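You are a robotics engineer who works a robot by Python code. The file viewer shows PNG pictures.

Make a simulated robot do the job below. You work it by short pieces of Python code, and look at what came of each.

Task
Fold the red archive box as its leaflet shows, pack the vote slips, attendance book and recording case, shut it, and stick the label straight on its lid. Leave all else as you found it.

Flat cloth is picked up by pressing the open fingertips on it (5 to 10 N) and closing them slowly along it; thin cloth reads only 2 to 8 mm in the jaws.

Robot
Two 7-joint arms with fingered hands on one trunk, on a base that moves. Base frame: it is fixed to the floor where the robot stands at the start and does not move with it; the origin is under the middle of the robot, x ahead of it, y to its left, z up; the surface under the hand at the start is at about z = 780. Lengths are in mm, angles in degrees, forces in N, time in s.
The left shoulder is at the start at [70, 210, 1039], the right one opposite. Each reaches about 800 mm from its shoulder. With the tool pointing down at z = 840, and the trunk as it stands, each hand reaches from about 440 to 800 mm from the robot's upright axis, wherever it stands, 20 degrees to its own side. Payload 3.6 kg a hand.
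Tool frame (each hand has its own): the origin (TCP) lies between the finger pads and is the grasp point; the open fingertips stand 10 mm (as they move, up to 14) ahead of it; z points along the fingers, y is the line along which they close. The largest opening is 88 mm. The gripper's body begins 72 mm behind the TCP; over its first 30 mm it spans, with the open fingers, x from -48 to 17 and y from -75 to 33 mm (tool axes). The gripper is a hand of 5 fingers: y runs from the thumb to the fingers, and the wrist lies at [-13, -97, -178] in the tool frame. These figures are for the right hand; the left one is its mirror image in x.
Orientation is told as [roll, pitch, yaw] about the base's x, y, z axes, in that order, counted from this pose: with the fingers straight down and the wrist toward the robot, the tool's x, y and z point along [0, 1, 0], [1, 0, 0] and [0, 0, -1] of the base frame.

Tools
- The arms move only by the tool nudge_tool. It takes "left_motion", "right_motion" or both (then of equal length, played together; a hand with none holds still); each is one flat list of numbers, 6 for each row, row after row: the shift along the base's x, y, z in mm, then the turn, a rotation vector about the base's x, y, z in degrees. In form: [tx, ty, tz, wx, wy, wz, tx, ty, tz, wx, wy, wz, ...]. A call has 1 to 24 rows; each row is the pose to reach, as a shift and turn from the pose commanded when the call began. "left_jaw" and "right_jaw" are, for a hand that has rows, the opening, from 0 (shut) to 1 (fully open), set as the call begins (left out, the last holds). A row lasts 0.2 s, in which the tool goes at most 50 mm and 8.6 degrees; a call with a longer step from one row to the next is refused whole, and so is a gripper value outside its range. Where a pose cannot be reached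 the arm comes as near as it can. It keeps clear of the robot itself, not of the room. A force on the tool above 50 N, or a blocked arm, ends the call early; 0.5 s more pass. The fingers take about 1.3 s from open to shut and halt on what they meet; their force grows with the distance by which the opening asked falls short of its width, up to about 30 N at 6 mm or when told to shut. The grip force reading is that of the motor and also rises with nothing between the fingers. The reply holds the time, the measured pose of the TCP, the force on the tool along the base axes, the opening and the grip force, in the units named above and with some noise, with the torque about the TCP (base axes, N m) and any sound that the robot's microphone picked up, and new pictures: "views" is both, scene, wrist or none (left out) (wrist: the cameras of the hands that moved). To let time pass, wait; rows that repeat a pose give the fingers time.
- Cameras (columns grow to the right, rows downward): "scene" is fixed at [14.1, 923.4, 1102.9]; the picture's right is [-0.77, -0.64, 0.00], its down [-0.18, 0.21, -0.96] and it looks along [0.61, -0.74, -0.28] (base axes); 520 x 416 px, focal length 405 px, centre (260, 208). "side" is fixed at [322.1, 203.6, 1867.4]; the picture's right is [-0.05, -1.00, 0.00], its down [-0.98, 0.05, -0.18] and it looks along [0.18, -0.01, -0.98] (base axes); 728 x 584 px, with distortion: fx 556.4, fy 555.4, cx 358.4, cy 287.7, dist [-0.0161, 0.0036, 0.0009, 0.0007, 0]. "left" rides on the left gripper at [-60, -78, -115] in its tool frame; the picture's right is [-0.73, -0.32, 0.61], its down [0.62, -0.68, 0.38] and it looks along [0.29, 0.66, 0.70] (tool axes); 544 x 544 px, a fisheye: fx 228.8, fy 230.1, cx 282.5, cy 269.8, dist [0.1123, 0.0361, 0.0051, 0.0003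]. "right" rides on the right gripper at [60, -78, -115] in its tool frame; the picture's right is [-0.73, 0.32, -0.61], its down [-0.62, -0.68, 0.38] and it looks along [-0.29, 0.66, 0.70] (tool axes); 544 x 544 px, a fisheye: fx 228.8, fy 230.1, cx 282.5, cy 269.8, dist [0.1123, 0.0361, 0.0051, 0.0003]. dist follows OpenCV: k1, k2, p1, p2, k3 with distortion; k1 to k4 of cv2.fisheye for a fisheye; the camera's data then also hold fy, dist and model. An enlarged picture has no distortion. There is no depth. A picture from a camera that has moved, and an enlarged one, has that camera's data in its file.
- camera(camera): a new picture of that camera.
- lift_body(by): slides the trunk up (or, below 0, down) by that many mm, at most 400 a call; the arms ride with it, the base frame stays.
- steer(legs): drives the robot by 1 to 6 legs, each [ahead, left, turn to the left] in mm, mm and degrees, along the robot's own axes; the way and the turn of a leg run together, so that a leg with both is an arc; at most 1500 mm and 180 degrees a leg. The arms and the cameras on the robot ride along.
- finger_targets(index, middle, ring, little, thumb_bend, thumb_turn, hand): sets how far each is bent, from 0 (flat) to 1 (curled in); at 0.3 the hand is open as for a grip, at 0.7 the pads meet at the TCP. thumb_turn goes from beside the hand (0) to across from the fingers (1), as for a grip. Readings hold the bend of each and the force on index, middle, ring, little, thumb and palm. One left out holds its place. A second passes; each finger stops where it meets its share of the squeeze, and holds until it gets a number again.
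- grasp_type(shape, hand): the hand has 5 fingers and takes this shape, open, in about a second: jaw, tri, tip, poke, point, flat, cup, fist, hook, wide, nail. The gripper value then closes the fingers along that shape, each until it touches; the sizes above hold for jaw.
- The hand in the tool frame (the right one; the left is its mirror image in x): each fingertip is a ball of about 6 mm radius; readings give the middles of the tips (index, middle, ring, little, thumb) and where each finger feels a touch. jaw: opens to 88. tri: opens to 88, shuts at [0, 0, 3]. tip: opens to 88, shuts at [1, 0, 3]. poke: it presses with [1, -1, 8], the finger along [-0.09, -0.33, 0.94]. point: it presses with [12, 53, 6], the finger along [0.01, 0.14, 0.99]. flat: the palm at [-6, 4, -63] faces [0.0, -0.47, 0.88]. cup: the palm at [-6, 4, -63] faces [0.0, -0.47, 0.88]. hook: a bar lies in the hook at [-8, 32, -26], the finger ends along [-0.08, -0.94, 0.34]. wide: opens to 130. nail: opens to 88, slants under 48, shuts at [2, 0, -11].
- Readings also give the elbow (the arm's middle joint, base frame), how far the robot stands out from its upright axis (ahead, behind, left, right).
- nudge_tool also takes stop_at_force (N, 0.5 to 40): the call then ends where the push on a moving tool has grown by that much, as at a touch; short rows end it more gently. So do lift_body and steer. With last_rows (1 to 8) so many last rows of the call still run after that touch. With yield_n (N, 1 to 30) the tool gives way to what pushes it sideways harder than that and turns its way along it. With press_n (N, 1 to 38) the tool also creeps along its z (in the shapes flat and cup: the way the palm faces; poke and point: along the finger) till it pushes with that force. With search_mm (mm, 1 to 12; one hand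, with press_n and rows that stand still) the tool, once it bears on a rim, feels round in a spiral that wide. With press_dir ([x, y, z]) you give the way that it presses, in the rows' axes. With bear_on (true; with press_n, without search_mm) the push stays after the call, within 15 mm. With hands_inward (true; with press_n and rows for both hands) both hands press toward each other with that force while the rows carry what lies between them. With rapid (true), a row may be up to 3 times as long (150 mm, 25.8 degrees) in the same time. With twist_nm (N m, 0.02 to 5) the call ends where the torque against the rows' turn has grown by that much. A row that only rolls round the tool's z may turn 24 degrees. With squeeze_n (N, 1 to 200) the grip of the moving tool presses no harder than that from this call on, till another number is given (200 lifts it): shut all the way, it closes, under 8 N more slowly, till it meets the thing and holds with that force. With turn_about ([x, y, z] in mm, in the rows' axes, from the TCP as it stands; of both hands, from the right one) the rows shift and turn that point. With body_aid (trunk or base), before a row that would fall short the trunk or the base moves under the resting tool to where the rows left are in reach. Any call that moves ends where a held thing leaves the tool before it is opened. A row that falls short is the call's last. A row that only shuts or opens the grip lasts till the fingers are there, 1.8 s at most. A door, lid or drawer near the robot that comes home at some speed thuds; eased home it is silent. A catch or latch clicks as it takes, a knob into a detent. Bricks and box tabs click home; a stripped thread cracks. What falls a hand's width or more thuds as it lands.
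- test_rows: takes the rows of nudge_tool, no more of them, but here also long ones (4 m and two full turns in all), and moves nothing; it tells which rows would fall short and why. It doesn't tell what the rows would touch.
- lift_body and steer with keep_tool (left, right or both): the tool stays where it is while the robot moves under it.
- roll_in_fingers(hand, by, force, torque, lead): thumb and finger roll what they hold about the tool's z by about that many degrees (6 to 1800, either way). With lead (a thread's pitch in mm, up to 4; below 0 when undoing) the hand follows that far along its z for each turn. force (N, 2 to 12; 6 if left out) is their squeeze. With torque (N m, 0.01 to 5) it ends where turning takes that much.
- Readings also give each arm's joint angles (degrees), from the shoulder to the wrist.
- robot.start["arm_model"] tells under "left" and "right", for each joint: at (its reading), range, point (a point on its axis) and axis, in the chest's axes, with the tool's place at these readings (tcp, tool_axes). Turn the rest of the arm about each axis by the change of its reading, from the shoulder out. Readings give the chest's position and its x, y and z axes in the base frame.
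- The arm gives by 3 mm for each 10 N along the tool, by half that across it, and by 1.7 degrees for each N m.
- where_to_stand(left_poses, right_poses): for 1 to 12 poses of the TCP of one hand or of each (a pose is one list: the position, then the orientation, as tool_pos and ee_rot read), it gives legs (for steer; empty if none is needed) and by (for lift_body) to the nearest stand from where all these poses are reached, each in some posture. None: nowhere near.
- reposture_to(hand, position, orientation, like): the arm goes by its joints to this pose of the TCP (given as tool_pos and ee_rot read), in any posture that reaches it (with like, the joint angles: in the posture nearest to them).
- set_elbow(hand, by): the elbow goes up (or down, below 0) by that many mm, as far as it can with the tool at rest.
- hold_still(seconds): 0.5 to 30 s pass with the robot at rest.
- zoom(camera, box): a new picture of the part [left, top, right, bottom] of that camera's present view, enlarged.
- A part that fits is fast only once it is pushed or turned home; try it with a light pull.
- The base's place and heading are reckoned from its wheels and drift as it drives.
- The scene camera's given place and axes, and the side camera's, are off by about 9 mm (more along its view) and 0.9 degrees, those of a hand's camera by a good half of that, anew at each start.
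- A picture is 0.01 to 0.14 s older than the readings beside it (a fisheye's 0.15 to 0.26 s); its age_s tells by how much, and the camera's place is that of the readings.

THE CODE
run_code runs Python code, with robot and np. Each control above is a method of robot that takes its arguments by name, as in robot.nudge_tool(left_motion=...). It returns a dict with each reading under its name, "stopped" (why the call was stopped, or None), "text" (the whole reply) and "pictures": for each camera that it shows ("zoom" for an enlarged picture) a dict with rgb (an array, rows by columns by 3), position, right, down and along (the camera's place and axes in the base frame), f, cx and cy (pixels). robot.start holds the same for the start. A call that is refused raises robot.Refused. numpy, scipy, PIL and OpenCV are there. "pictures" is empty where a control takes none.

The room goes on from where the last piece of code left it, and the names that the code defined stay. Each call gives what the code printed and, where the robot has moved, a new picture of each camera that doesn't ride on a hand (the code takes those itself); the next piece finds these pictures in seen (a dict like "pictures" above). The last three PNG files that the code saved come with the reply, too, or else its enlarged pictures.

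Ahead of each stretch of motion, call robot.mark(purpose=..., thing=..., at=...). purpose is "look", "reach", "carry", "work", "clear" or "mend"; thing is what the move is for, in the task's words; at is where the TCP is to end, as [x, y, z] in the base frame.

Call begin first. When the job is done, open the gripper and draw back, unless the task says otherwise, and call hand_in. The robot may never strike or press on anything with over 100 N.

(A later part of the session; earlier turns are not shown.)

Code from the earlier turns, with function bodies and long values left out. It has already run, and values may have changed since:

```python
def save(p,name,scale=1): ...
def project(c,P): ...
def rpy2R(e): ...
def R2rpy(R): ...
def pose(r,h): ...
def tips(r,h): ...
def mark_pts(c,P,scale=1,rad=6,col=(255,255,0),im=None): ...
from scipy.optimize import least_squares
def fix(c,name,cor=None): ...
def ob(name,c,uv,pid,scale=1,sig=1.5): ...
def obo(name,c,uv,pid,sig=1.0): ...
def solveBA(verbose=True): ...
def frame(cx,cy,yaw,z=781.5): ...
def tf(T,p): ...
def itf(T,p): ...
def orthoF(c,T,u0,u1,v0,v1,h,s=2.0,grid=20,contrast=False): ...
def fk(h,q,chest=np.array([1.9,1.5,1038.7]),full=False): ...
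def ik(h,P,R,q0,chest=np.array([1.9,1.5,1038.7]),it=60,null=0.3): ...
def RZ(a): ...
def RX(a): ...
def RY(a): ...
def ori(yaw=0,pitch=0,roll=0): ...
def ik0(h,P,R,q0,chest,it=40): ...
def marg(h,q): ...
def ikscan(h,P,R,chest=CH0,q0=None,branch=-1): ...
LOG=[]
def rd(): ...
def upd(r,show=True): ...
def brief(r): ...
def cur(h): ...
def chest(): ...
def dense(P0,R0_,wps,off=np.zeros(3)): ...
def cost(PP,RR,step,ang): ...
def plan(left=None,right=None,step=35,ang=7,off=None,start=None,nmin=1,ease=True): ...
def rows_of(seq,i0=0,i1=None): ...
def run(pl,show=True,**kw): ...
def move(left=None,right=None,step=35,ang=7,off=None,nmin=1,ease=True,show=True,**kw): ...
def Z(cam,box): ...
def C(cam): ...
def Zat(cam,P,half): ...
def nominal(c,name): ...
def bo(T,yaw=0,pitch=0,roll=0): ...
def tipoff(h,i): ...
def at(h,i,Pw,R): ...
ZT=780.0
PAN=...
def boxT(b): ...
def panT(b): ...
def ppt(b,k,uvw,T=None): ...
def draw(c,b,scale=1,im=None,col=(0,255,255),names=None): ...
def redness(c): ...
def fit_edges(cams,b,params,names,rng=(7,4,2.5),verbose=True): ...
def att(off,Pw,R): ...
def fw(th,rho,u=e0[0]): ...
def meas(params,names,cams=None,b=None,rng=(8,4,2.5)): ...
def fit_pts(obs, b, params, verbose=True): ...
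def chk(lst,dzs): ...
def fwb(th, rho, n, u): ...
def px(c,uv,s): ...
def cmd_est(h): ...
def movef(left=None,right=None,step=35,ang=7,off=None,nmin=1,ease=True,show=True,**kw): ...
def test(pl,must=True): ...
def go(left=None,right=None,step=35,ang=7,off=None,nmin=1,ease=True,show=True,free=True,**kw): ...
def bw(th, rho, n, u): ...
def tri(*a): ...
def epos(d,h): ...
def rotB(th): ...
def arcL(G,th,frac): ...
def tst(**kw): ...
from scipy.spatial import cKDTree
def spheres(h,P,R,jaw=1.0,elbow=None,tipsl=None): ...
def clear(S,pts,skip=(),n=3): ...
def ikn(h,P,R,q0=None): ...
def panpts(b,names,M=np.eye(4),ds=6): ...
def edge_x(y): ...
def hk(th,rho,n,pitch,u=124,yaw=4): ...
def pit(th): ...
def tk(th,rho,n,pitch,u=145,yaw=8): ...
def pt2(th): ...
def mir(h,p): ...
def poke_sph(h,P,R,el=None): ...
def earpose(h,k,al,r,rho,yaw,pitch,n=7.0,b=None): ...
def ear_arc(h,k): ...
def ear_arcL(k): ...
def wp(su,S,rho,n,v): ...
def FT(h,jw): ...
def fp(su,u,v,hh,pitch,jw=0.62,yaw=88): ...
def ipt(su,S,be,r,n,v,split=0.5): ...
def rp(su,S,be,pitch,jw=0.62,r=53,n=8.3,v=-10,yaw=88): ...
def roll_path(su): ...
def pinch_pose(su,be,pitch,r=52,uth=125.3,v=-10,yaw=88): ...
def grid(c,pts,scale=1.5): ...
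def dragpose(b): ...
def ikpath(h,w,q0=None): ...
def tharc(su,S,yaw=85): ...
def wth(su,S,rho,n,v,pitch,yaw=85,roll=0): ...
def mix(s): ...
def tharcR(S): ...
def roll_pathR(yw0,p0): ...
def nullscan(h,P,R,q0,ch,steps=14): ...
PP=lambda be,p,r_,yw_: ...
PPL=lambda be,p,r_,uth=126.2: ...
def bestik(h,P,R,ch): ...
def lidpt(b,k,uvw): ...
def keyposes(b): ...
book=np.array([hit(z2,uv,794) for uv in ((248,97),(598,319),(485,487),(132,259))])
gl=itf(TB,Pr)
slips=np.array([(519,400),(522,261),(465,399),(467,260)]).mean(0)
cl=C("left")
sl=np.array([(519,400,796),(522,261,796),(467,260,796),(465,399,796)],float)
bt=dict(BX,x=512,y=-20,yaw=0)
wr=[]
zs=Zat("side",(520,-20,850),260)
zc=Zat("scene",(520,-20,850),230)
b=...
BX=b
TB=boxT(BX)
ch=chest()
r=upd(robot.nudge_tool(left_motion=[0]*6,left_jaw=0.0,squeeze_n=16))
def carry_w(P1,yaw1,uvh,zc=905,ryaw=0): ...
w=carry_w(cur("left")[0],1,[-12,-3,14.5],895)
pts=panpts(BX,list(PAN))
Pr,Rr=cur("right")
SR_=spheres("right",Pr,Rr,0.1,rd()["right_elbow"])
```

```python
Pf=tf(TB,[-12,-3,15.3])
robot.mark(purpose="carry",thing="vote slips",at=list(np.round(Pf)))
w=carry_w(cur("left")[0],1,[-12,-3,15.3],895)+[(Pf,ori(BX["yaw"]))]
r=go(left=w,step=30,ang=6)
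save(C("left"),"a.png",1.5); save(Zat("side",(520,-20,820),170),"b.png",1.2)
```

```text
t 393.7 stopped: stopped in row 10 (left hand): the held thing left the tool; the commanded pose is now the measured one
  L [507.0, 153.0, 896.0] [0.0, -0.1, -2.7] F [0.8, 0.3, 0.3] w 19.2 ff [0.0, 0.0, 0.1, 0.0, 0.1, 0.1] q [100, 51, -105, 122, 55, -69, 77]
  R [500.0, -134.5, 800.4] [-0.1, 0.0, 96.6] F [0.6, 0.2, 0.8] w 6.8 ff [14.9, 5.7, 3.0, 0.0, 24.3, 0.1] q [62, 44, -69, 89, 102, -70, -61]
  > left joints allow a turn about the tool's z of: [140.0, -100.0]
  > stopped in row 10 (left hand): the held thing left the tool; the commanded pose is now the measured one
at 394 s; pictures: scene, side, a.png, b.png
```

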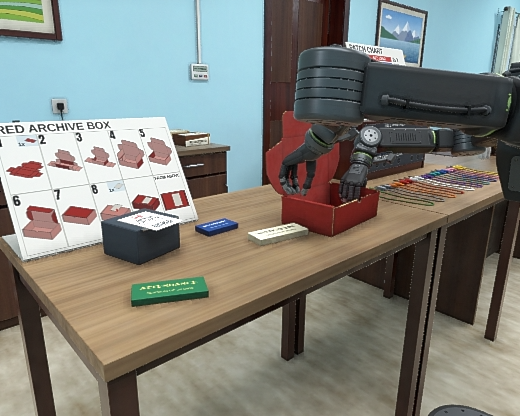

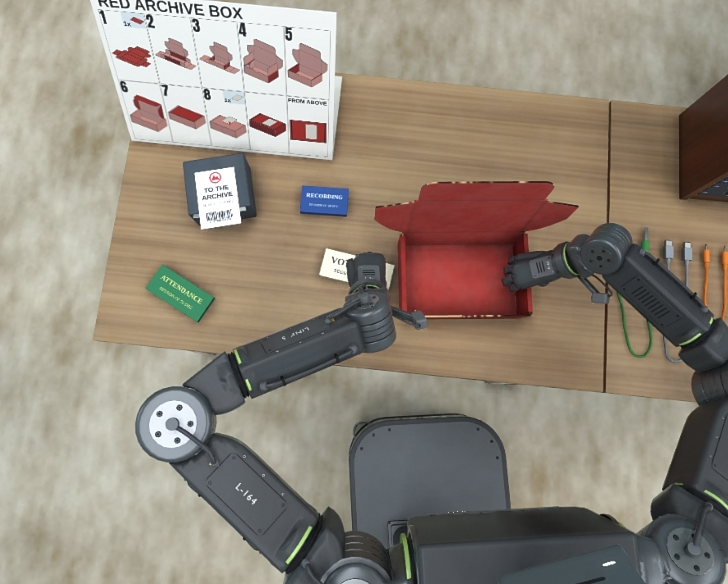

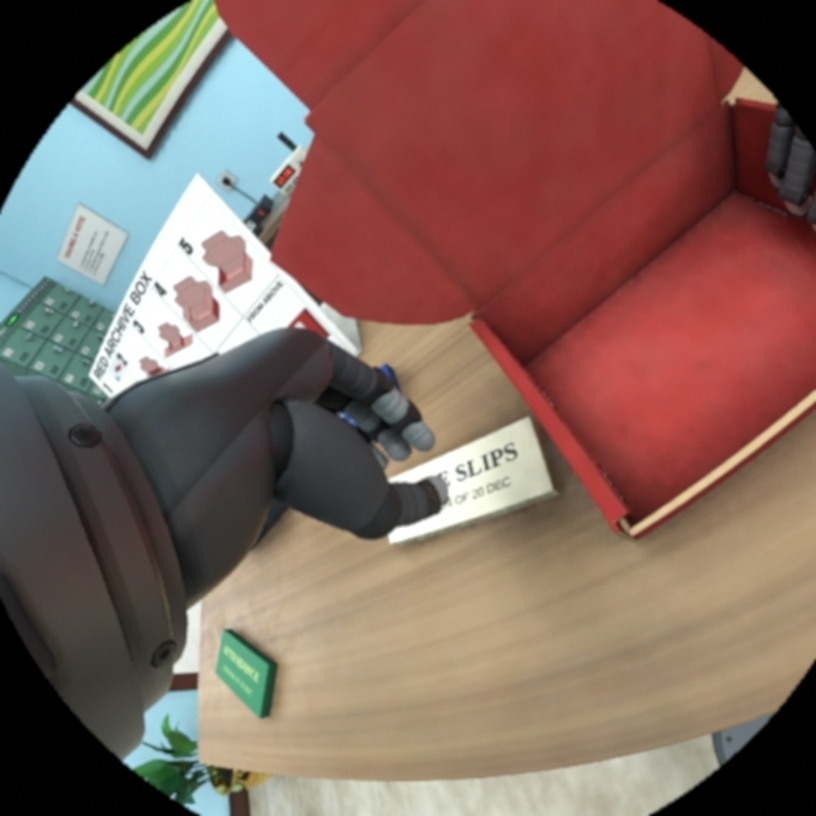

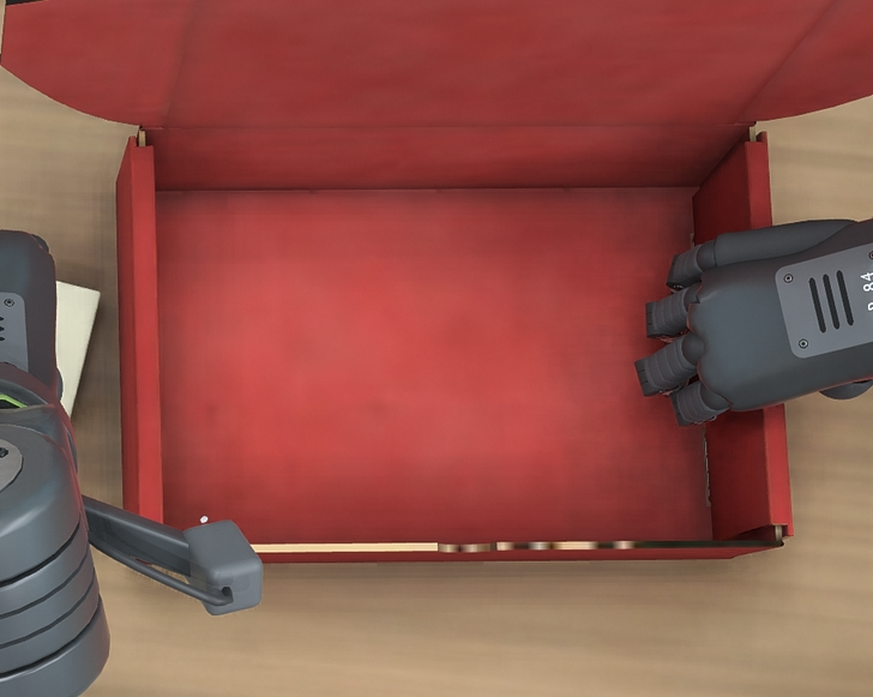

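```python
L=LOG[-2]; print({k:L[k] for k in L if k.startswith("left_") and k not in("left_joint angles",)})
print(rd()["text"][-300:])
zl=Zat("left",(545,190,790),110); save(zl,"a.png",1.6)
zc=Zat("scene",(545,190,790),100); save(zc,"b.png",2)
zs=Zat("side",(545,190,790),110); save(zs,"c.png",1.3)
```

```text
{'left_tool_pos': [494.4, 329.5, 791.9], 'left_ee_rot': [0.0, 0.0, 0.9], 'left_ft_force': [-0.1, 0.8, 0.5], 'left_mean force': [0.2, 0.12, -0.01], 'left_torque': [0.0, 0.0, -0.03], 'left_gripper_width': 50.2, 'left_finger_force': 15.7, 'left_shape': 'jaw', 'left_bend': [0.47, 0.47, 0.47, 0.52, 0.48, 0.99], 'left_finger forces': [7.8, 3.5, 2.3, 0.1, 13.8, 0.0], 'left_fingertips': [[-4.2, 30.8, 2.9], [9.1, 32.0, 2.2], [22.4, 31.2, -0.4], [35.1, 27.4, -10.4], [-1.1, -32.1, 2.5]], 'left_touch': [[-5.2, 27.6, 3.0], [8.6, 27.7, 3.2], [23.1, 27.4, -0.4], None, [-0.3, -27.8, 2.7]], 'left_elbow': [176.7, 499.1, 1079.2]}
ot x, y, heading: [-1.7, -1.9, 0.1]
stands out: [577.0, 267.0, 500.0, 477.0]
chest position: [1.0, 0.5, 1090.2]
chest axes: [[1.0, -0.0001, -0.0021], [0.0001, 1.0, -0.0014], [0.0021, 0.0014, 1.0]]
stopped in row 10 (left hand): the held thing left the tool; the commanded pose is now the measured one
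at 394 s; pictures: a.png, b.png, c.png
```

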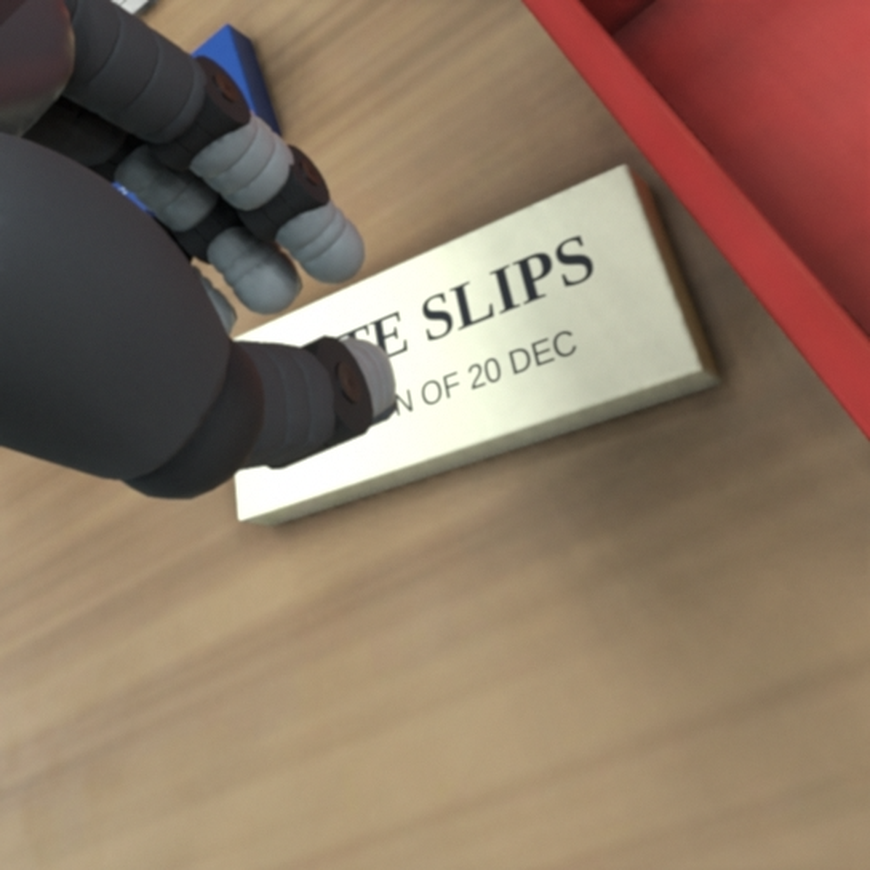

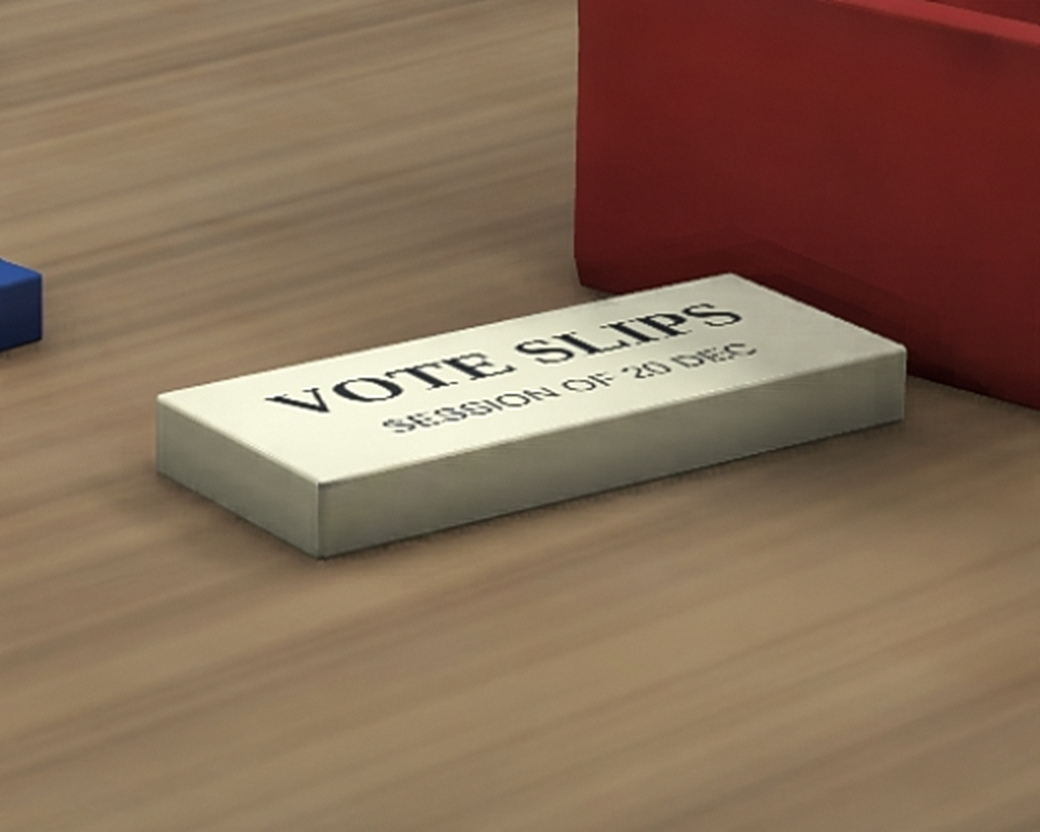

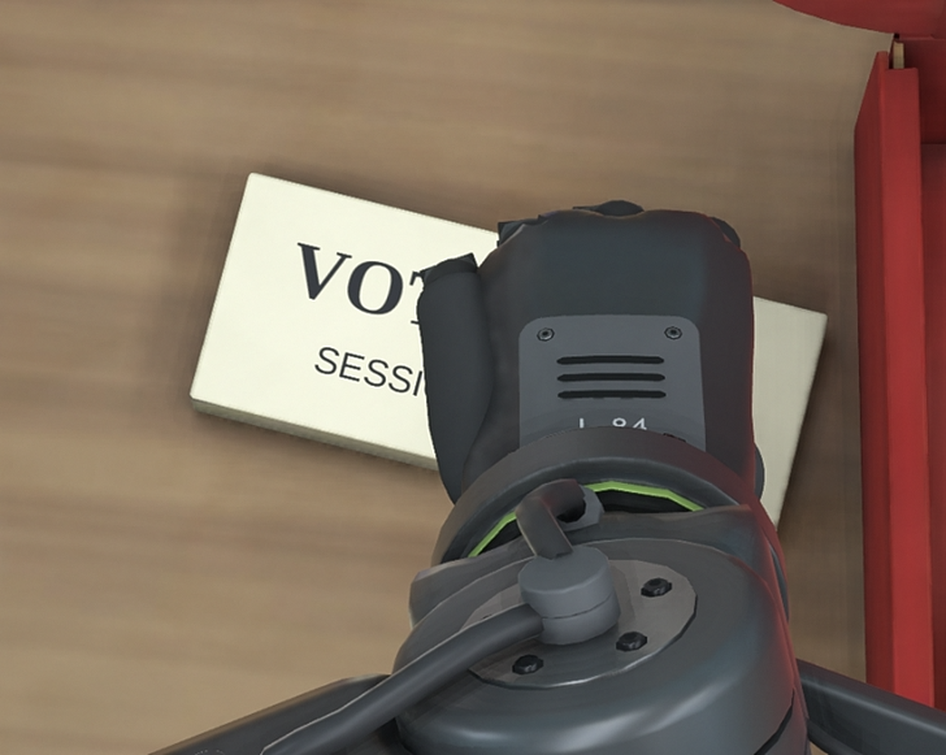

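```python
def fit_item(obs,x0,free=(0,1,2,3,4,5)):
    x0=np.array(x0,float)
    def P(x,k):
        T=frame(x[0],x[1],x[2],ZT); return tf(T,[k[0]*x[3]/2,k[1]*x[4]/2,k[2]*x[5]])
    def res(z):
        x=x0.copy(); x[list(free)]=z; out=[]
        for c,s,k,uv in obs:
            W=P(x,k); out+=list((project(c,W)-((np.array(uv)+0.5)/s-0.5))*np.linalg.norm(W-c["position"])/c["f"])
        return np.array(out)
    s=least_squares(res,x0[list(free)]); x=x0.copy(); x[list(free)]=s.x; print(np.round(x,1),np.round(s.fun,1)); return x
obs=[(zc,2,(-1,1,1),(158,396)),(zc,2,(-1,1,0),(157,471)),(zc,2,(-1,-1,1),(320,483)),(zc,2,(-1,-1,0),(320,558)),(zc,2,(1,-1,1),(906,347)),(zc,2,(1,-1,0),(904,420)),(zc,2,(1,1,1),(730,273)),
     (zs,1.3,(-1,1,1),(251,173)),(zs,1.3,(-1,-1,1),(191,398)),(zs,1.3,(1,1,1),(827,315)),
     (zl,1.6,(1,1,1),(627,164)),(zl,1.6,(1,-1,1),(703,370)),(zl,1.6,(1,-1,0),(719,382)),(zl,1.6,(-1,-1,1),(238,520))]
SL_=fit_item(obs,[540,183,-17,139,55,16])
zs2=Zat("side",(520,-20,850),260); zc2=Zat("scene",(520,-20,850),230); cl=C("left")
b=fit_edges([zs2,zc2],BX,["x","y","yaw","B","F","lid","dL","dR","tuck"],["F","lid","tuck","dL","dR","SL"],rng=(14,7,4,2.5))
draw(zs2,b,1.3,names=["F","B","lid","tuck","dL","dR","SL","SR"]).save("a.png")
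```

```text
[548.8 180.6 -17.  138.6  54.6  16.8] [-0.1 -0.1  0.1  1.5 -0.2 -0.5 -0.3  1.6 -0.7 -0.4 -1.   1.2 -0.4 -0.1  0.1 -0.3  0.3 -1.2 -0.  -0.7  0.3  0.9  0.2 -0.2  1.9  0.7  1.3  0.5]
fit n=465 med=0.53 {'x': 519.3, 'y': -20.0, 'yaw': -2.6, 'B': 85.3, 'F': 86.1, 'lid': -0.1, 'dL': 0.6, 'dR': 0.7, 'tuck': 0.4}
at 394 s; pictures: a.png
```

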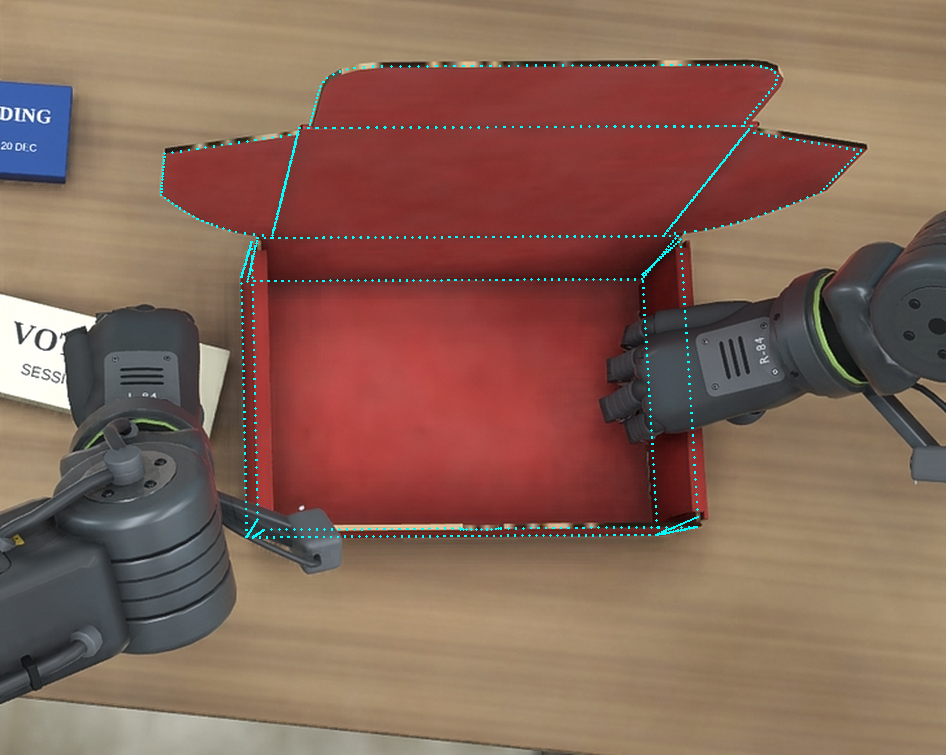

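```python
BX=b; TB=boxT(BX)
Pg=np.array([548.8,180.6,791.0]); Rg=ori(-17)
robot.mark(purpose="mend",thing="vote slips",at=list(Pg))
w=[(np.array([535,176,862.]),ori(-12)),(Pg+[0,0,35],Rg),(Pg,Rg)]
pts=panpts(BX,list(PAN))
for P,R in w:
    q,e,el=ikn("left",P,R); print(clear(spheres("left",P,R,0.85,el),pts,n=2))
r=go(left=w,step=24,ang=5,left_jaw=0.85)
r=upd(robot.nudge_tool(left_motion=[0]*6,left_jaw=0.0,squeeze_n=200))
print(r["left_fingertips"],r["left_touch"],r["left_bend"])
r=upd(robot.nudge_tool(left_motion=[0,0,3,0,0,0, 0,0,10,0,0,0, 0,0,19,0,0,0, 0,0,25,0,0,0]))
print(r["left_fingertips"],r["left_touch"],r["left_bend"],r["left_torque"])
save(Zat("left",cur("left")[0],110),"a.png",1.4); save(Zat("scene",cur("left")[0],100),"b.png",2)
```

```text
[('f0', 40), ('f1', 45)]
[('f0', 42), ('f1', 51)]
[('cam', 58), ('f0', 60)]
t 396.1 stopped: None
  L [551.4, 182.2, 790.0] [0.2, 0.0, -16.7] F [0.1, -0.1, 0.2] w 76.8 ff [0.0, 0.8, 0.0, 0.1, 0.0, 0.1] q [89, 51, -110, 106, 50, -45, 58]
  R [501.6, -136.6, 798.7] [0.0, -0.1, 96.7] F [-0.4, -0.7, 1.0] w 6.8 ff [12.9, 5.9, 3.6, 0.0, 22.4, 0.0] q [62, 44, -69, 90, 102, -70, -61]
  > left joints allow a turn about the tool's z of: [20.0, -120.0]
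t 397.7 stopped: None
  L [551.1, 182.4, 790.0] [0.3, -0.1, -16.7] F [-0.4, 0.7, 0.3] w 50.1 ff [11.1, 5.9, 2.5, 0.3, 18.9, 0.0] q [89, 51, -110, 106, 50, -45, 58]
  R [501.5, -136.5, 798.7] [0.0, -0.1, 96.7] F [0.3, -0.1, -0.7] w 6.8 ff [13.1, 6.0, 3.5, 0.0, 22.3, 0.0] q [62, 44, -69, 90, 102, -70, -61]
  > left joints allow a turn about the tool's z of: [20.0, -120.0]
[[-5.2, 28.7, 3.0], [9.0, 29.3, 2.8], [23.8, 29.4, -0.4], [36.1, 27.0, -10.1], [-0.7, -33.1, 3.5]] [[-5.3, 25.1, 3.1], [8.5, 26.7, 4.2], [23.3, 26.2, 0.2], None, [0.6, -29.1, 2.4]] [0.49, 0.48, 0.49, 0.53, 0.46, 0.99]
t 399.0 stopped: None
  L [550.5, 182.5, 814.4] [0.0, 0.0, -16.7] F [0.6, 0.2, -1.4] w 40.7 ff [16.7, 8.3, 4.5, 0.2, 29.8, 0.0] q [92, 52, -109, 108, 53, -47, 56]
  R [501.6, -136.5, 798.6] [0.0, -0.1, 96.7] F [-0.5, -0.3, 0.8] w 6.8 ff [13.1, 5.9, 3.5, 0.1, 22.5, 0.1] q [62, 44, -69, 90, 102, -70, -61]
  > left joints allow a turn about the tool's z of: [100.0, -120.0]
[[-5.2, 28.7, 3.0], [9.0, 29.3, 2.8], [23.8, 29.4, -0.4], [36.2, 25.0, -9.8], [-0.3, -32.9, 3.0]] [[-5.3, 27.1, 2.7], [8.6, 26.3, 2.9], [23.4, 25.9, 0.1], [35.8, 24.6, -6.1], [-0.7, -29.2, 2.3]] [0.49, 0.48, 0.49, 0.54, 0.55, 0.99] [0.02, 0.03, 0.0]
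at 399 s; pictures: scene, side, a.png, b.png
```

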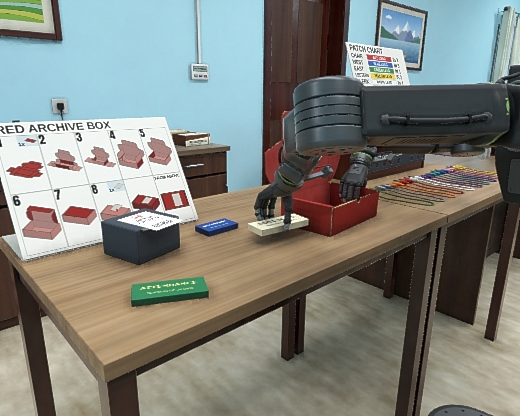

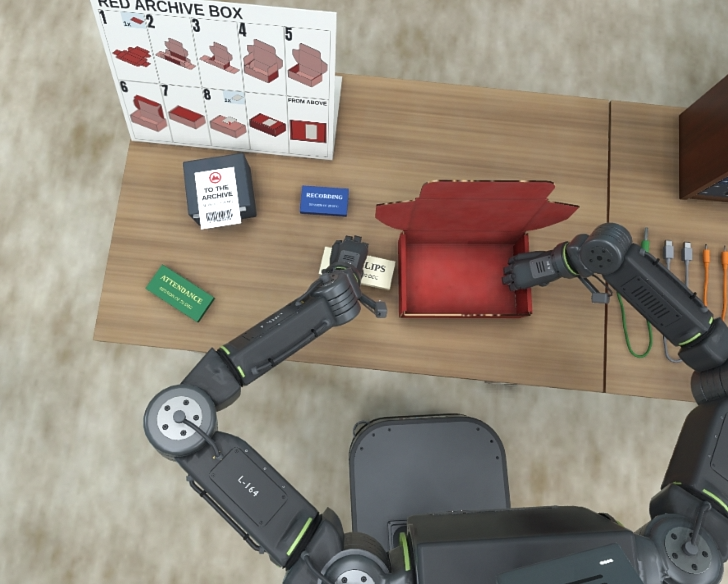

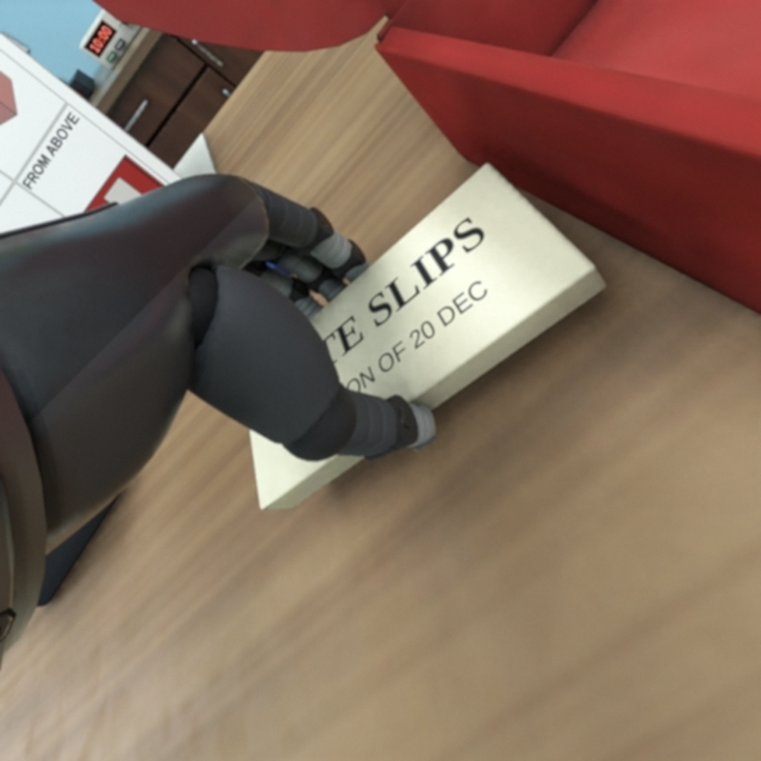

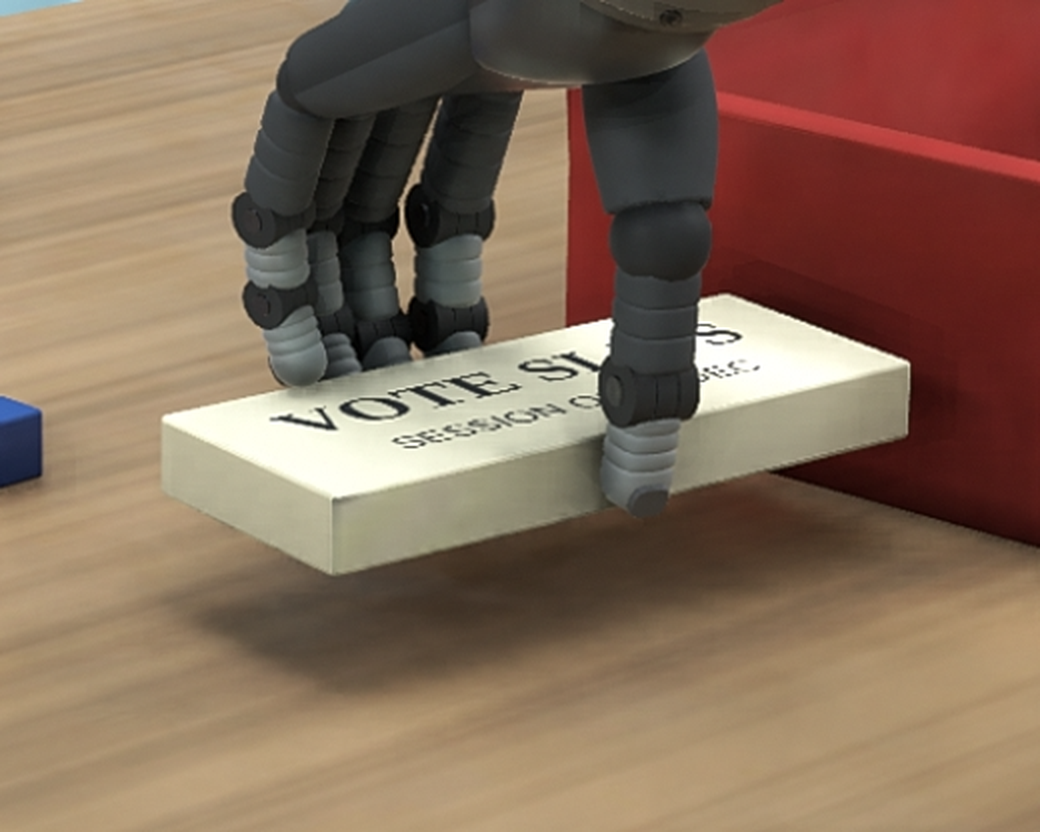

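```python
import time
za=Zat("left",cur("left")[0],110); 
r=upd(robot.hold_still(seconds=1.0))
zb=Zat("left",cur("left")[0],110)
print(r["left_fingertips"],r["left_touch"],r["left_bend"],r["left_mean force"])
a=za["rgb"].astype(float).mean(2); b_=zb["rgb"].astype(float).mean(2)
im=np.stack([a,b_,b_],-1).clip(0,255).astype(np.uint8); save(im,"a.png",1.6)
```

```text
t 400.0 stopped: None
  L [550.6, 182.4, 814.5] [0.1, 0.0, -16.8] F [0.3, -0.1, -0.6] w 40.7 ff [16.7, 8.4, 4.6, 0.2, 29.8, 0.0] q [92, 52, -109, 108, 53, -47, 56]
  R [501.8, -136.4, 798.6] [0.0, -0.1, 96.6] F [0.7, -0.3, 0.0] w 6.8 ff [14.7, 5.6, 2.5, 0.1, 22.6, 0.0] q [62, 44, -69, 90, 102, -70, -60]
[[-5.2, 28.7, 3.0], [9.0, 29.3, 2.8], [23.8, 29.4, -0.4], [36.2, 25.0, -9.8], [-0.3, -32.9, 3.0]] [[-4.8, 27.8, 2.7], [8.9, 26.0, 3.6], [23.1, 26.4, 0.4], [36.9, 25.3, -6.4], [-0.2, -28.7, 2.6]] [0.49, 0.48, 0.49, 0.54, 0.55, 0.99] [0.41, -0.36, -0.61]
at 400 s; pictures: scene, side, a.png
```

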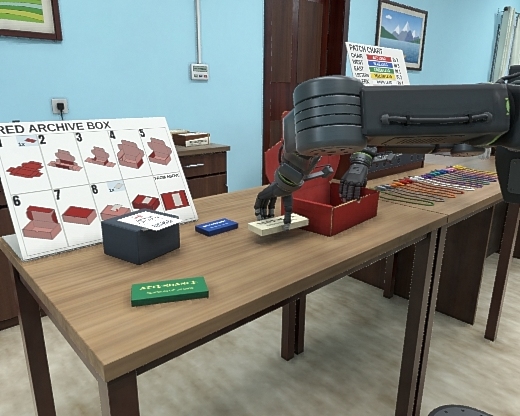

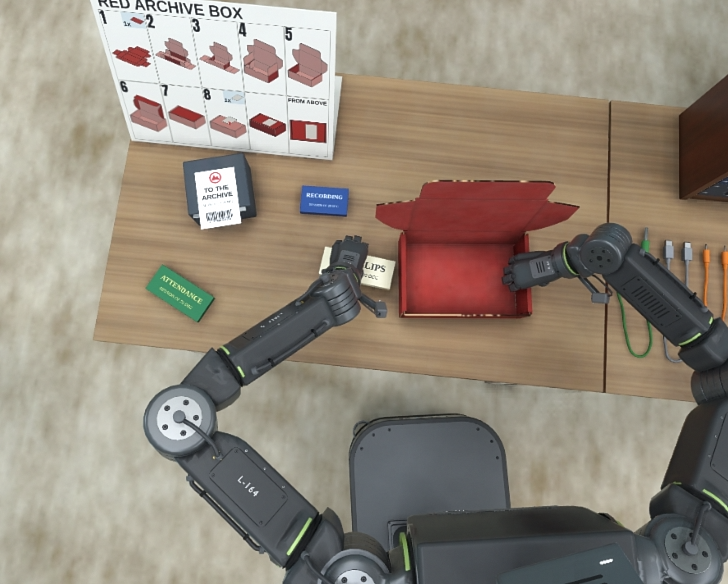

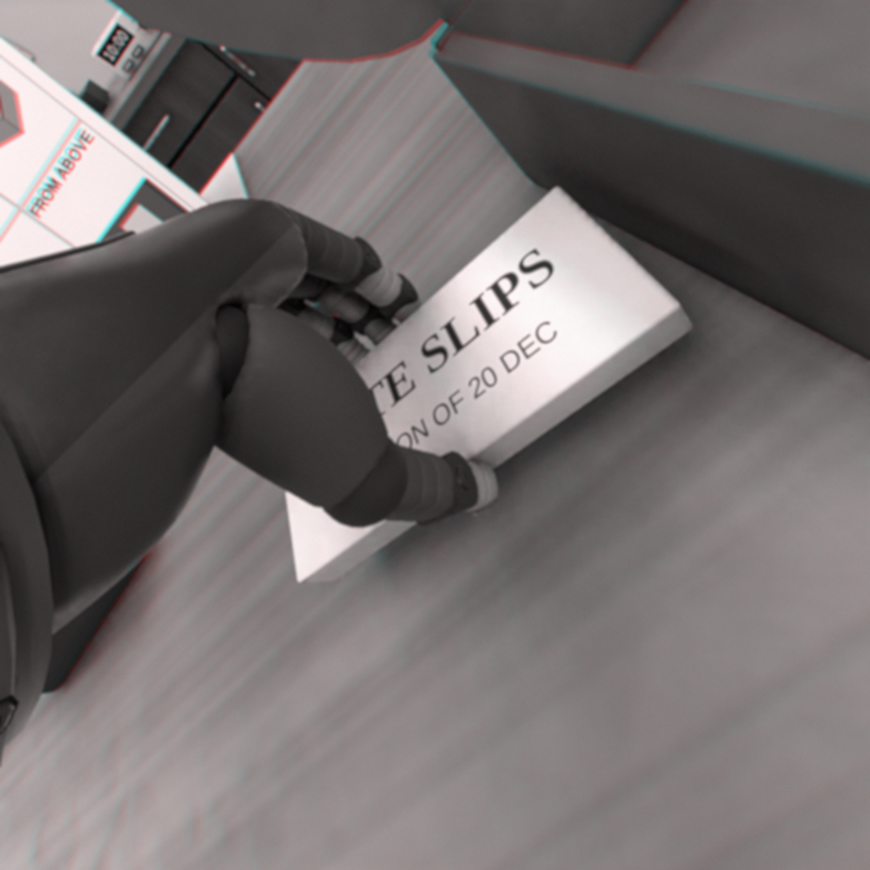

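```python
Pa,Ra=cur("left"); yb=BX["yaw"]
Pf=tf(TB,[-12,-2,13.5])
robot.mark(purpose="carry",thing="vote slips",at=list(np.round(Pf)))
w=[(Pa+[-6,3,35],ori(-15)),(np.array([531,175,887.]),ori(-11)),(np.array([524,135,900.]),ori(-7)),(tf(TB,[-45,-2,120]),ori(yb)),(tf(TB,[-17,-2,106]),ori(yb)),(tf(TB,[-12,-2,75]),ori(yb)),(Pf,ori(yb))]
pts=panpts(BX,list(PAN)); Pr,Rr=cur("right"); SR_=spheres("right",Pr,Rr,0.1,rd()["right_elbow"])
def chk(w,L=70):
    for P,R in w:
        q,e,el=ikn("left",P,R); S=spheres("left",P,R,0.62,el)
        item=np.array([P+R@np.array([x,y,10.]) for x in np.linspace(-L,L,15) for y in (-29,27)])
        print(np.round(P),np.round(q).astype(int),clear(S,pts,n=1),"item",round(cKDTree(pts).query(item)[0].min()),"item-right",clear(SR_,item,n=1))
chk(w)
r=go(left=w,step=24,ang=5)
print(r["left_fingertips"],r["left_touch"])
save(C("left"),"a.png",1.5); save(Zat("side",(520,-20,820),170),"b.png",1.2)
```

```text
[545. 185. 850.] [  95   54 -108  111   58  -51   55] [('f0', 43)] item 15 item-right [('f3', 209)]
[531. 175. 887.] [  99   54 -105  116   59  -59   61] [('f0', 46)] item 22 item-right [('f3', 202)]
[524. 135. 900.] [  99   48 -103  117   58  -66   71] [('tip0', 45)] item 33 item-right [('f3', 166)]
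[519.  25. 900.] [ 97  27 -99 110  56 -77  86] [('f1', 47)] item 33 item-right [('f3', 67)]
[518.  -3. 886.] [ 95  22 -99 107  55 -78  89] [('f1', 46)] item 31 item-right [('f3', 36)]
[518.  -8. 855.] [  91   21 -101  106   50  -77   90] [('th', 35)] item 30 item-right [('f3', 20)]
[518.  -8. 794.] [  84   20 -104  102   42  -74   92] [('tip1', 3)] item 3 item-right [('tip3', 42)]
t 404.7 stopped: None
  L [517.0, -8.3, 794.2] [0.0, 0.0, -2.6] F [-0.4, 0.0, -0.9] w 40.2 ff [16.6, 9.0, 4.1, 0.3, 29.3, 0.0] q [95, 16, -118, 103, 48, -66, 103]
  R [502.3, -136.8, 801.7] [0.0, -0.1, 96.7] F [1.1, -0.2, 0.3] w 6.9 ff [13.6, 6.3, 3.1, 0.0, 23.2, 0.0] q [62, 44, -69, 89, 102, -70, -61]
  > left joints allow a turn about the tool's z of: [50.0, -90.0]
[[-5.2, 28.7, 3.0], [9.0, 29.3, 2.8], [23.8, 29.4, -0.4], [36.2, 25.0, -9.8], [-0.3, -32.9, 3.0]] [[-5.0, 27.2, 2.7], [8.7, 25.7, 3.2], [22.8, 26.1, -0.1], None, [-1.3, -28.7, 2.8]]
at 405 s; pictures: scene, side, a.png, b.png
```

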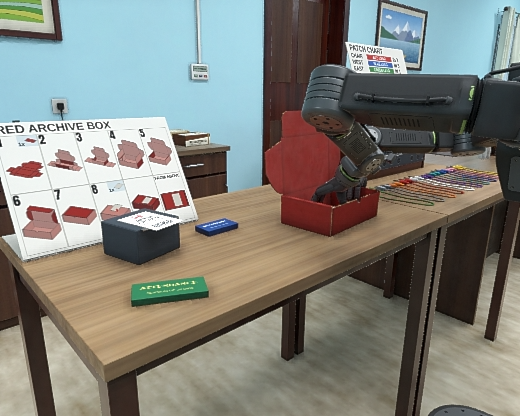

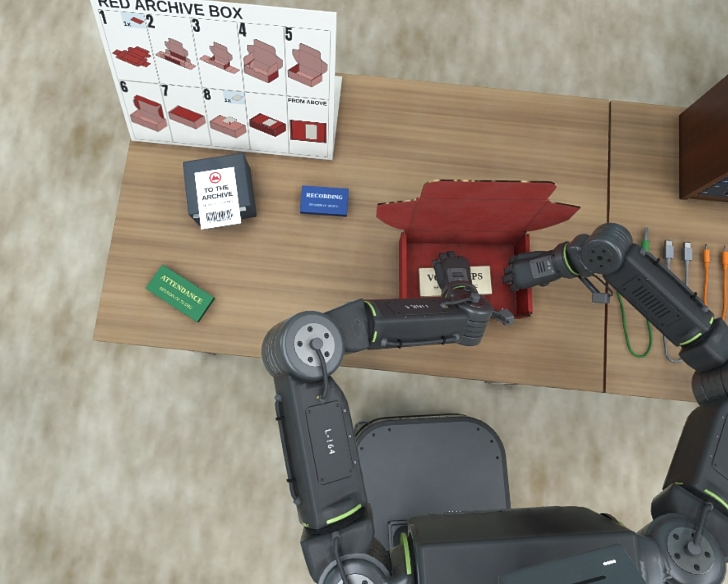

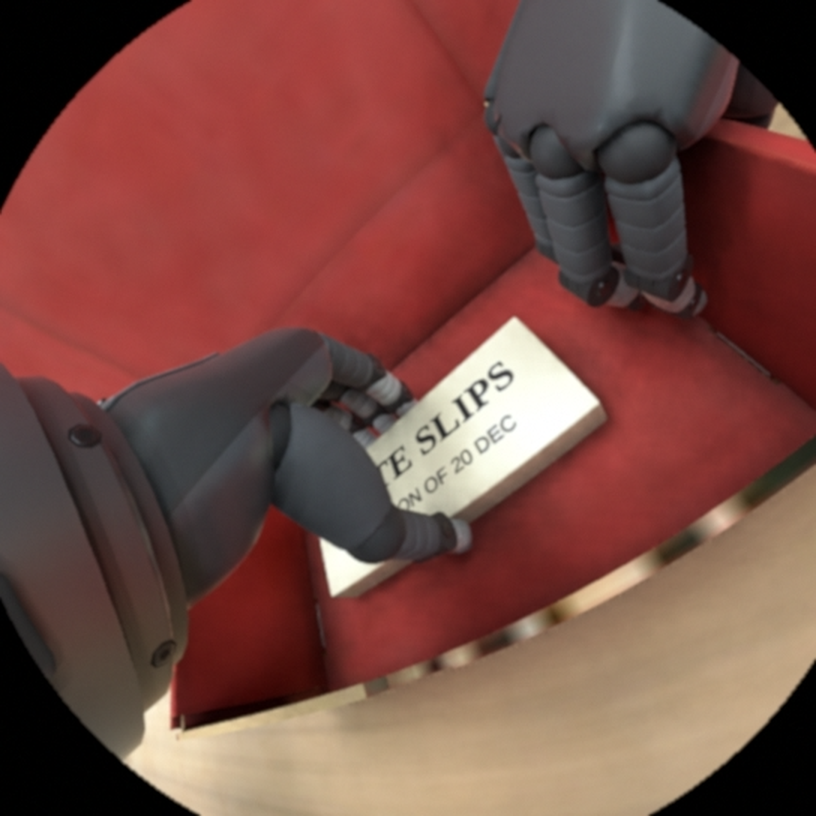

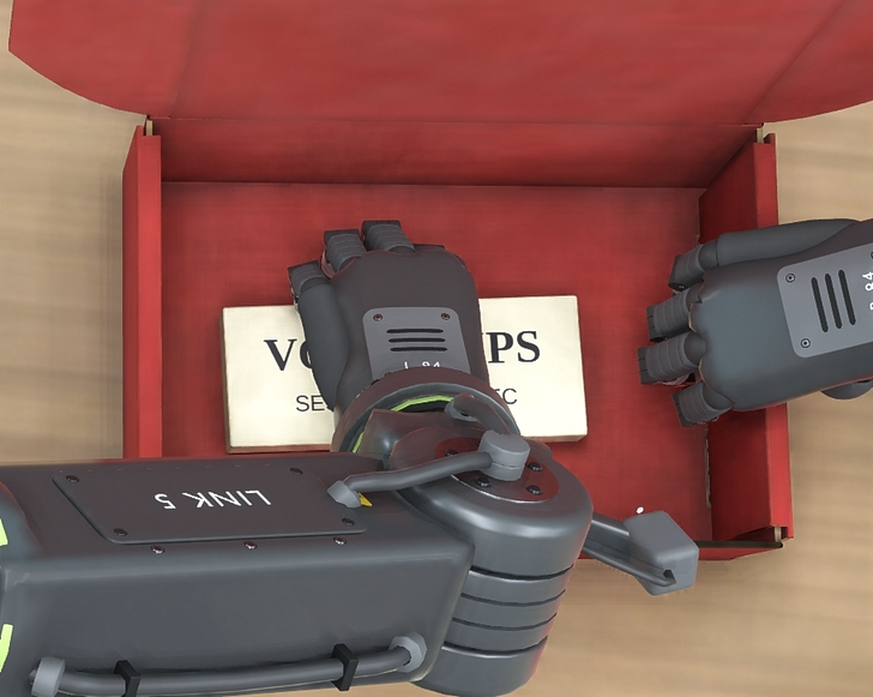

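```python
Pa,Ra=cur("left")
robot.mark(purpose="clear",thing="vote slips",at=list(np.round(Pa+[0,0,85])))
r=upd(robot.nudge_tool(left_motion=[0,0,-1,0,0,0]*2,left_jaw=0.82),False); print(r["left_gripper_width"],r["stopped"])
Pb=np.array([520.7,530.4,790.5]); Rb=ori(-35)
w=[(Pa+[0,0,45],Ra),(Pa+[0,20,88],Ra),(np.array([516,110,895.]),ori(-8)),(np.array([514,300,885.]),ori(-20)),(np.array([518,470,858.]),ori(-32)),(Pb+[0,-4,36],Rb),(Pb,Rb)]
print(ikpath("left",w)); 
robot.mark(purpose="reach",thing="attendance book",at=list(Pb))
r=go(left=w,step=36,ang=6)
cl=C("left"); grid(cl,[(p,(255,0,0)) for p in book],1.6).save("a.png")
```

```text
62.8 None
[[100, 17, -115, 105, 54, -67, 99, np.float64(0.0)], [105, 22, -113, 109, 59, -68, 95, np.float64(0.0)], [110, 41, -117, 118, 59, -59, 81, np.float64(0.0)], [118, 72, -128, 112, 78, -42, 25, np.float64(0.0)], [110, 78, -126, 80, 124, -46, -46, np.float64(0.0)], [99, 72, -123, 61, 142, -51, -69, np.float64(0.0)], [92, 70, -122, 56, 148, -49, -75, np.float64(0.0)]]
t 410.4 stopped: None
  L [524.0, 531.2, 790.3] [0.0, -0.4, -35.0] F [0.5, -0.4, 3.0] w 73.0 ff [0.0, 2.7, 0.0, 0.0, 0.0, 0.0] q [85, 71, -110, 56, 141, -50, -72]
  R [500.9, -136.6, 800.1] [0.0, -0.1, 96.6] F [0.5, 0.1, 0.3] w 6.4 ff [15.4, 6.5, 2.9, 0.1, 24.7, 0.0] q [62, 44, -69, 89, 102, -70, -61]
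  > left joints allow a turn about the tool's z of: [20.0, -30.0]
at 410 s; pictures: scene, side, a.png
```

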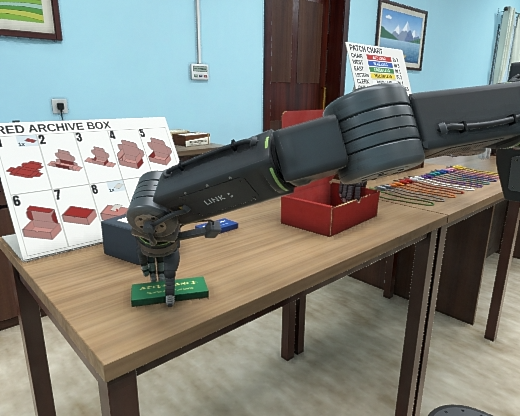

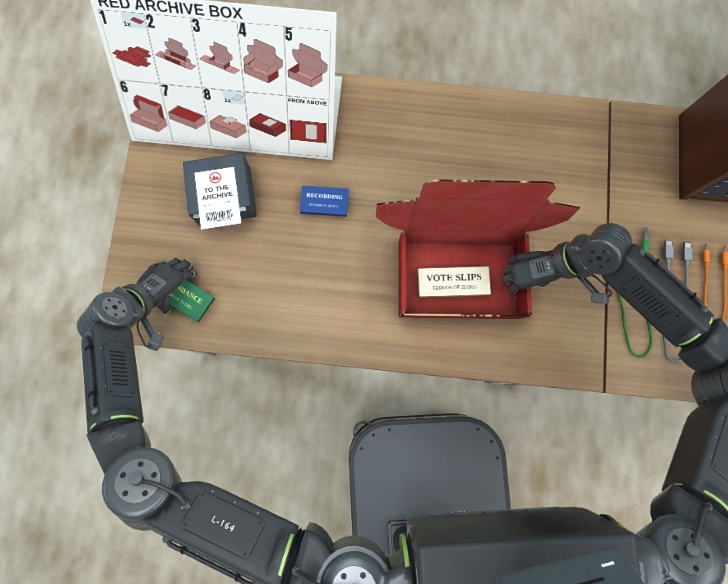

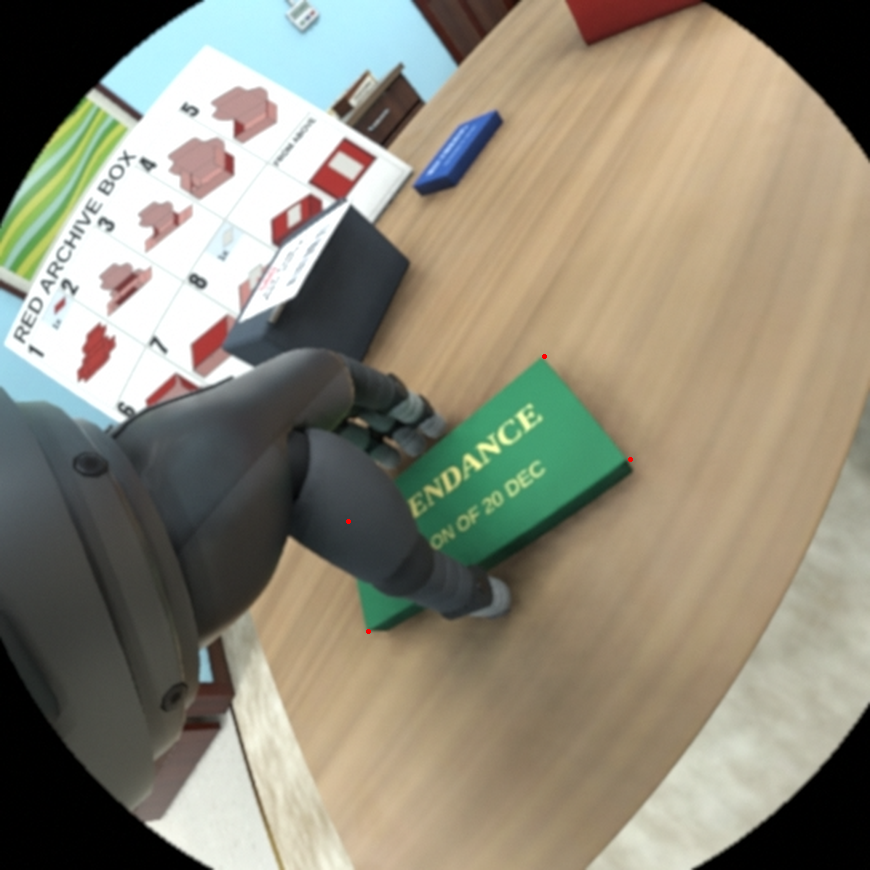

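```python
r=upd(robot.nudge_tool(left_motion=[0]*6,left_jaw=0.0,squeeze_n=200),False)
if r["left_finger forces"][4]<24: r=upd(robot.nudge_tool(left_motion=[0,0,0.3,0,0,0]*2),False)
brief(r); print(r["left_fingertips"],r["left_touch"])
assert r["left_finger forces"][4]>18
Pa,Ra=cur("left")
zs=Zat("side",(520,-20,850),260); zc=Zat("scene",(520,-20,850),230)
BX=fit_edges([zs,zc],BX,["x","y","yaw","B","F"],["F","lid","tuck","dL","dR","SL"],rng=(7,4,2.5)); TB=boxT(BX); yb=BX["yaw"]
Pf=tf(TB,[-12,-2,3+16.8+10.5]); Pf[2]=783+16.8+(Pa[2]-780)+0.6
robot.mark(purpose="carry",thing="attendance book",at=list(np.round(Pf)))
w=[(Pa+[0,-1,14],Ra),(Pa+[-2,-35,34],ori(-32)),(np.array([520,380,836.]),ori(-22)),(np.array([519,270,866.]),ori(-13)),(np.array([519,175,898.]),ori(-7)),(tf(TB,[-50,-2,120]),ori(yb)),(tf(TB,[-18,-2,107]),ori(yb)),(tf(TB,[-12,-2,76]),ori(yb)),(Pf,ori(yb))]
pts=panpts(BX,list(PAN)); chk(w,62)
r=go(left=w,step=30,ang=5)
print(r["left_fingertips"],r["left_touch"])
save(C("left"),"a.png",1.5)
```

```text
t 412.5 stopped: None
  L [523.8, 531.0, 790.1] [0.0, -0.3, -35.0] F [-0.1, -0.8, 2.2] w 43.8 ff [17.0, 10.3, 3.5, 0.0, 29.0, 0.1] q [85, 71, -110, 56, 141, -50, -72]
  R [501.0, -136.7, 800.1] [0.0, -0.1, 96.6] F [-0.5, -0.2, -0.7] w 6.5 ff [15.1, 7.0, 2.9, 0.1, 24.8, 0.1] q [62, 44, -69, 89, 102, -70, -61]
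  > left joints allow a turn about the tool's z of: [20.0, -30.0]
[[-4.0, 32.2, 3.2], [11.0, 32.6, 3.7], [24.8, 32.0, -0.1], [36.7, 27.1, -10.4], [-1.8, -32.1, 3.3]] [[-5.0, 28.8, 4.0], [9.6, 29.5, 4.7], [23.1, 28.0, 0.1], None, [-1.2, -29.3, 3.4]]
fit n=476 med=0.50 {'x': 520.9, 'y': -20.1, 'yaw': -3.8, 'B': 85.2, 'F': 86.2}
[524. 530. 804.] [  87   71 -110   57  140  -51  -70] [('f0', 368)] item 359 item-right [('f3', 564)]
[522. 496. 824.] [  95   76 -114   71  129  -46  -55] [('f0', 333)] item 321 item-right [('f3', 528)]
[520. 380. 836.] [ 106   77 -123   99   91  -35   -1] [('f0', 224)] item 214 item-right [('f3', 411)]
[519. 270. 866.] [ 109   67 -121  115   64  -45   47] [('f0', 124)] item 106 item-right [('f3', 302)]
[519. 175. 898.] [ 109   53 -116  119   59  -58   71] [('f0', 63)] item 35 item-right [('f3', 212)]
[522.  30. 900.] [ 103   27 -108  110   59  -70   89] [('f1', 47)] item 33 item-right [('f3', 77)]
[520.  -2. 887.] [ 100   21 -106  107   57  -72   91] [('f1', 46)] item 38 item-right [('f3', 44)]
[520.  -8. 856.] [  95   20 -106  105   53  -72   92] [('th', 35)] item 38 item-right [('f3', 27)]
[520.  -8. 810.] [  88   19 -106  103   45  -72   93] [('tip1', 20)] item 19 item-right [('f3', 41)]
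t 417.6 stopped: None
  L [518.1, -9.0, 809.7] [0.0, 0.4, -3.8] F [0.7, -1.1, -1.0] w 42.5 ff [15.4, 9.5, 3.9, 0.0, 28.8, 0.1] q [97, 16, -116, 104, 50, -65, 100]
  R [500.9, -137.4, 801.6] [-0.1, -0.1, 96.6] F [0.7, -0.7, 0.9] w 6.0 ff [15.2, 7.1, 2.5, 0.0, 24.7, 0.1] q [62, 44, -69, 90, 102, -70, -61]
  > left joints allow a turn about the tool's z of: [50.0, -90.0]
[[-3.6, 30.9, 2.7], [9.8, 31.2, 3.5], [23.5, 31.2, 1.0], [36.7, 27.1, -10.4], [-0.4, -32.6, 2.7]] [[-4.0, 29.1, 3.0], [10.6, 28.0, 3.6], [23.3, 28.3, 1.1], None, [0.0, -29.6, 2.4]]
at 418 s; pictures: scene, side, a.png
```

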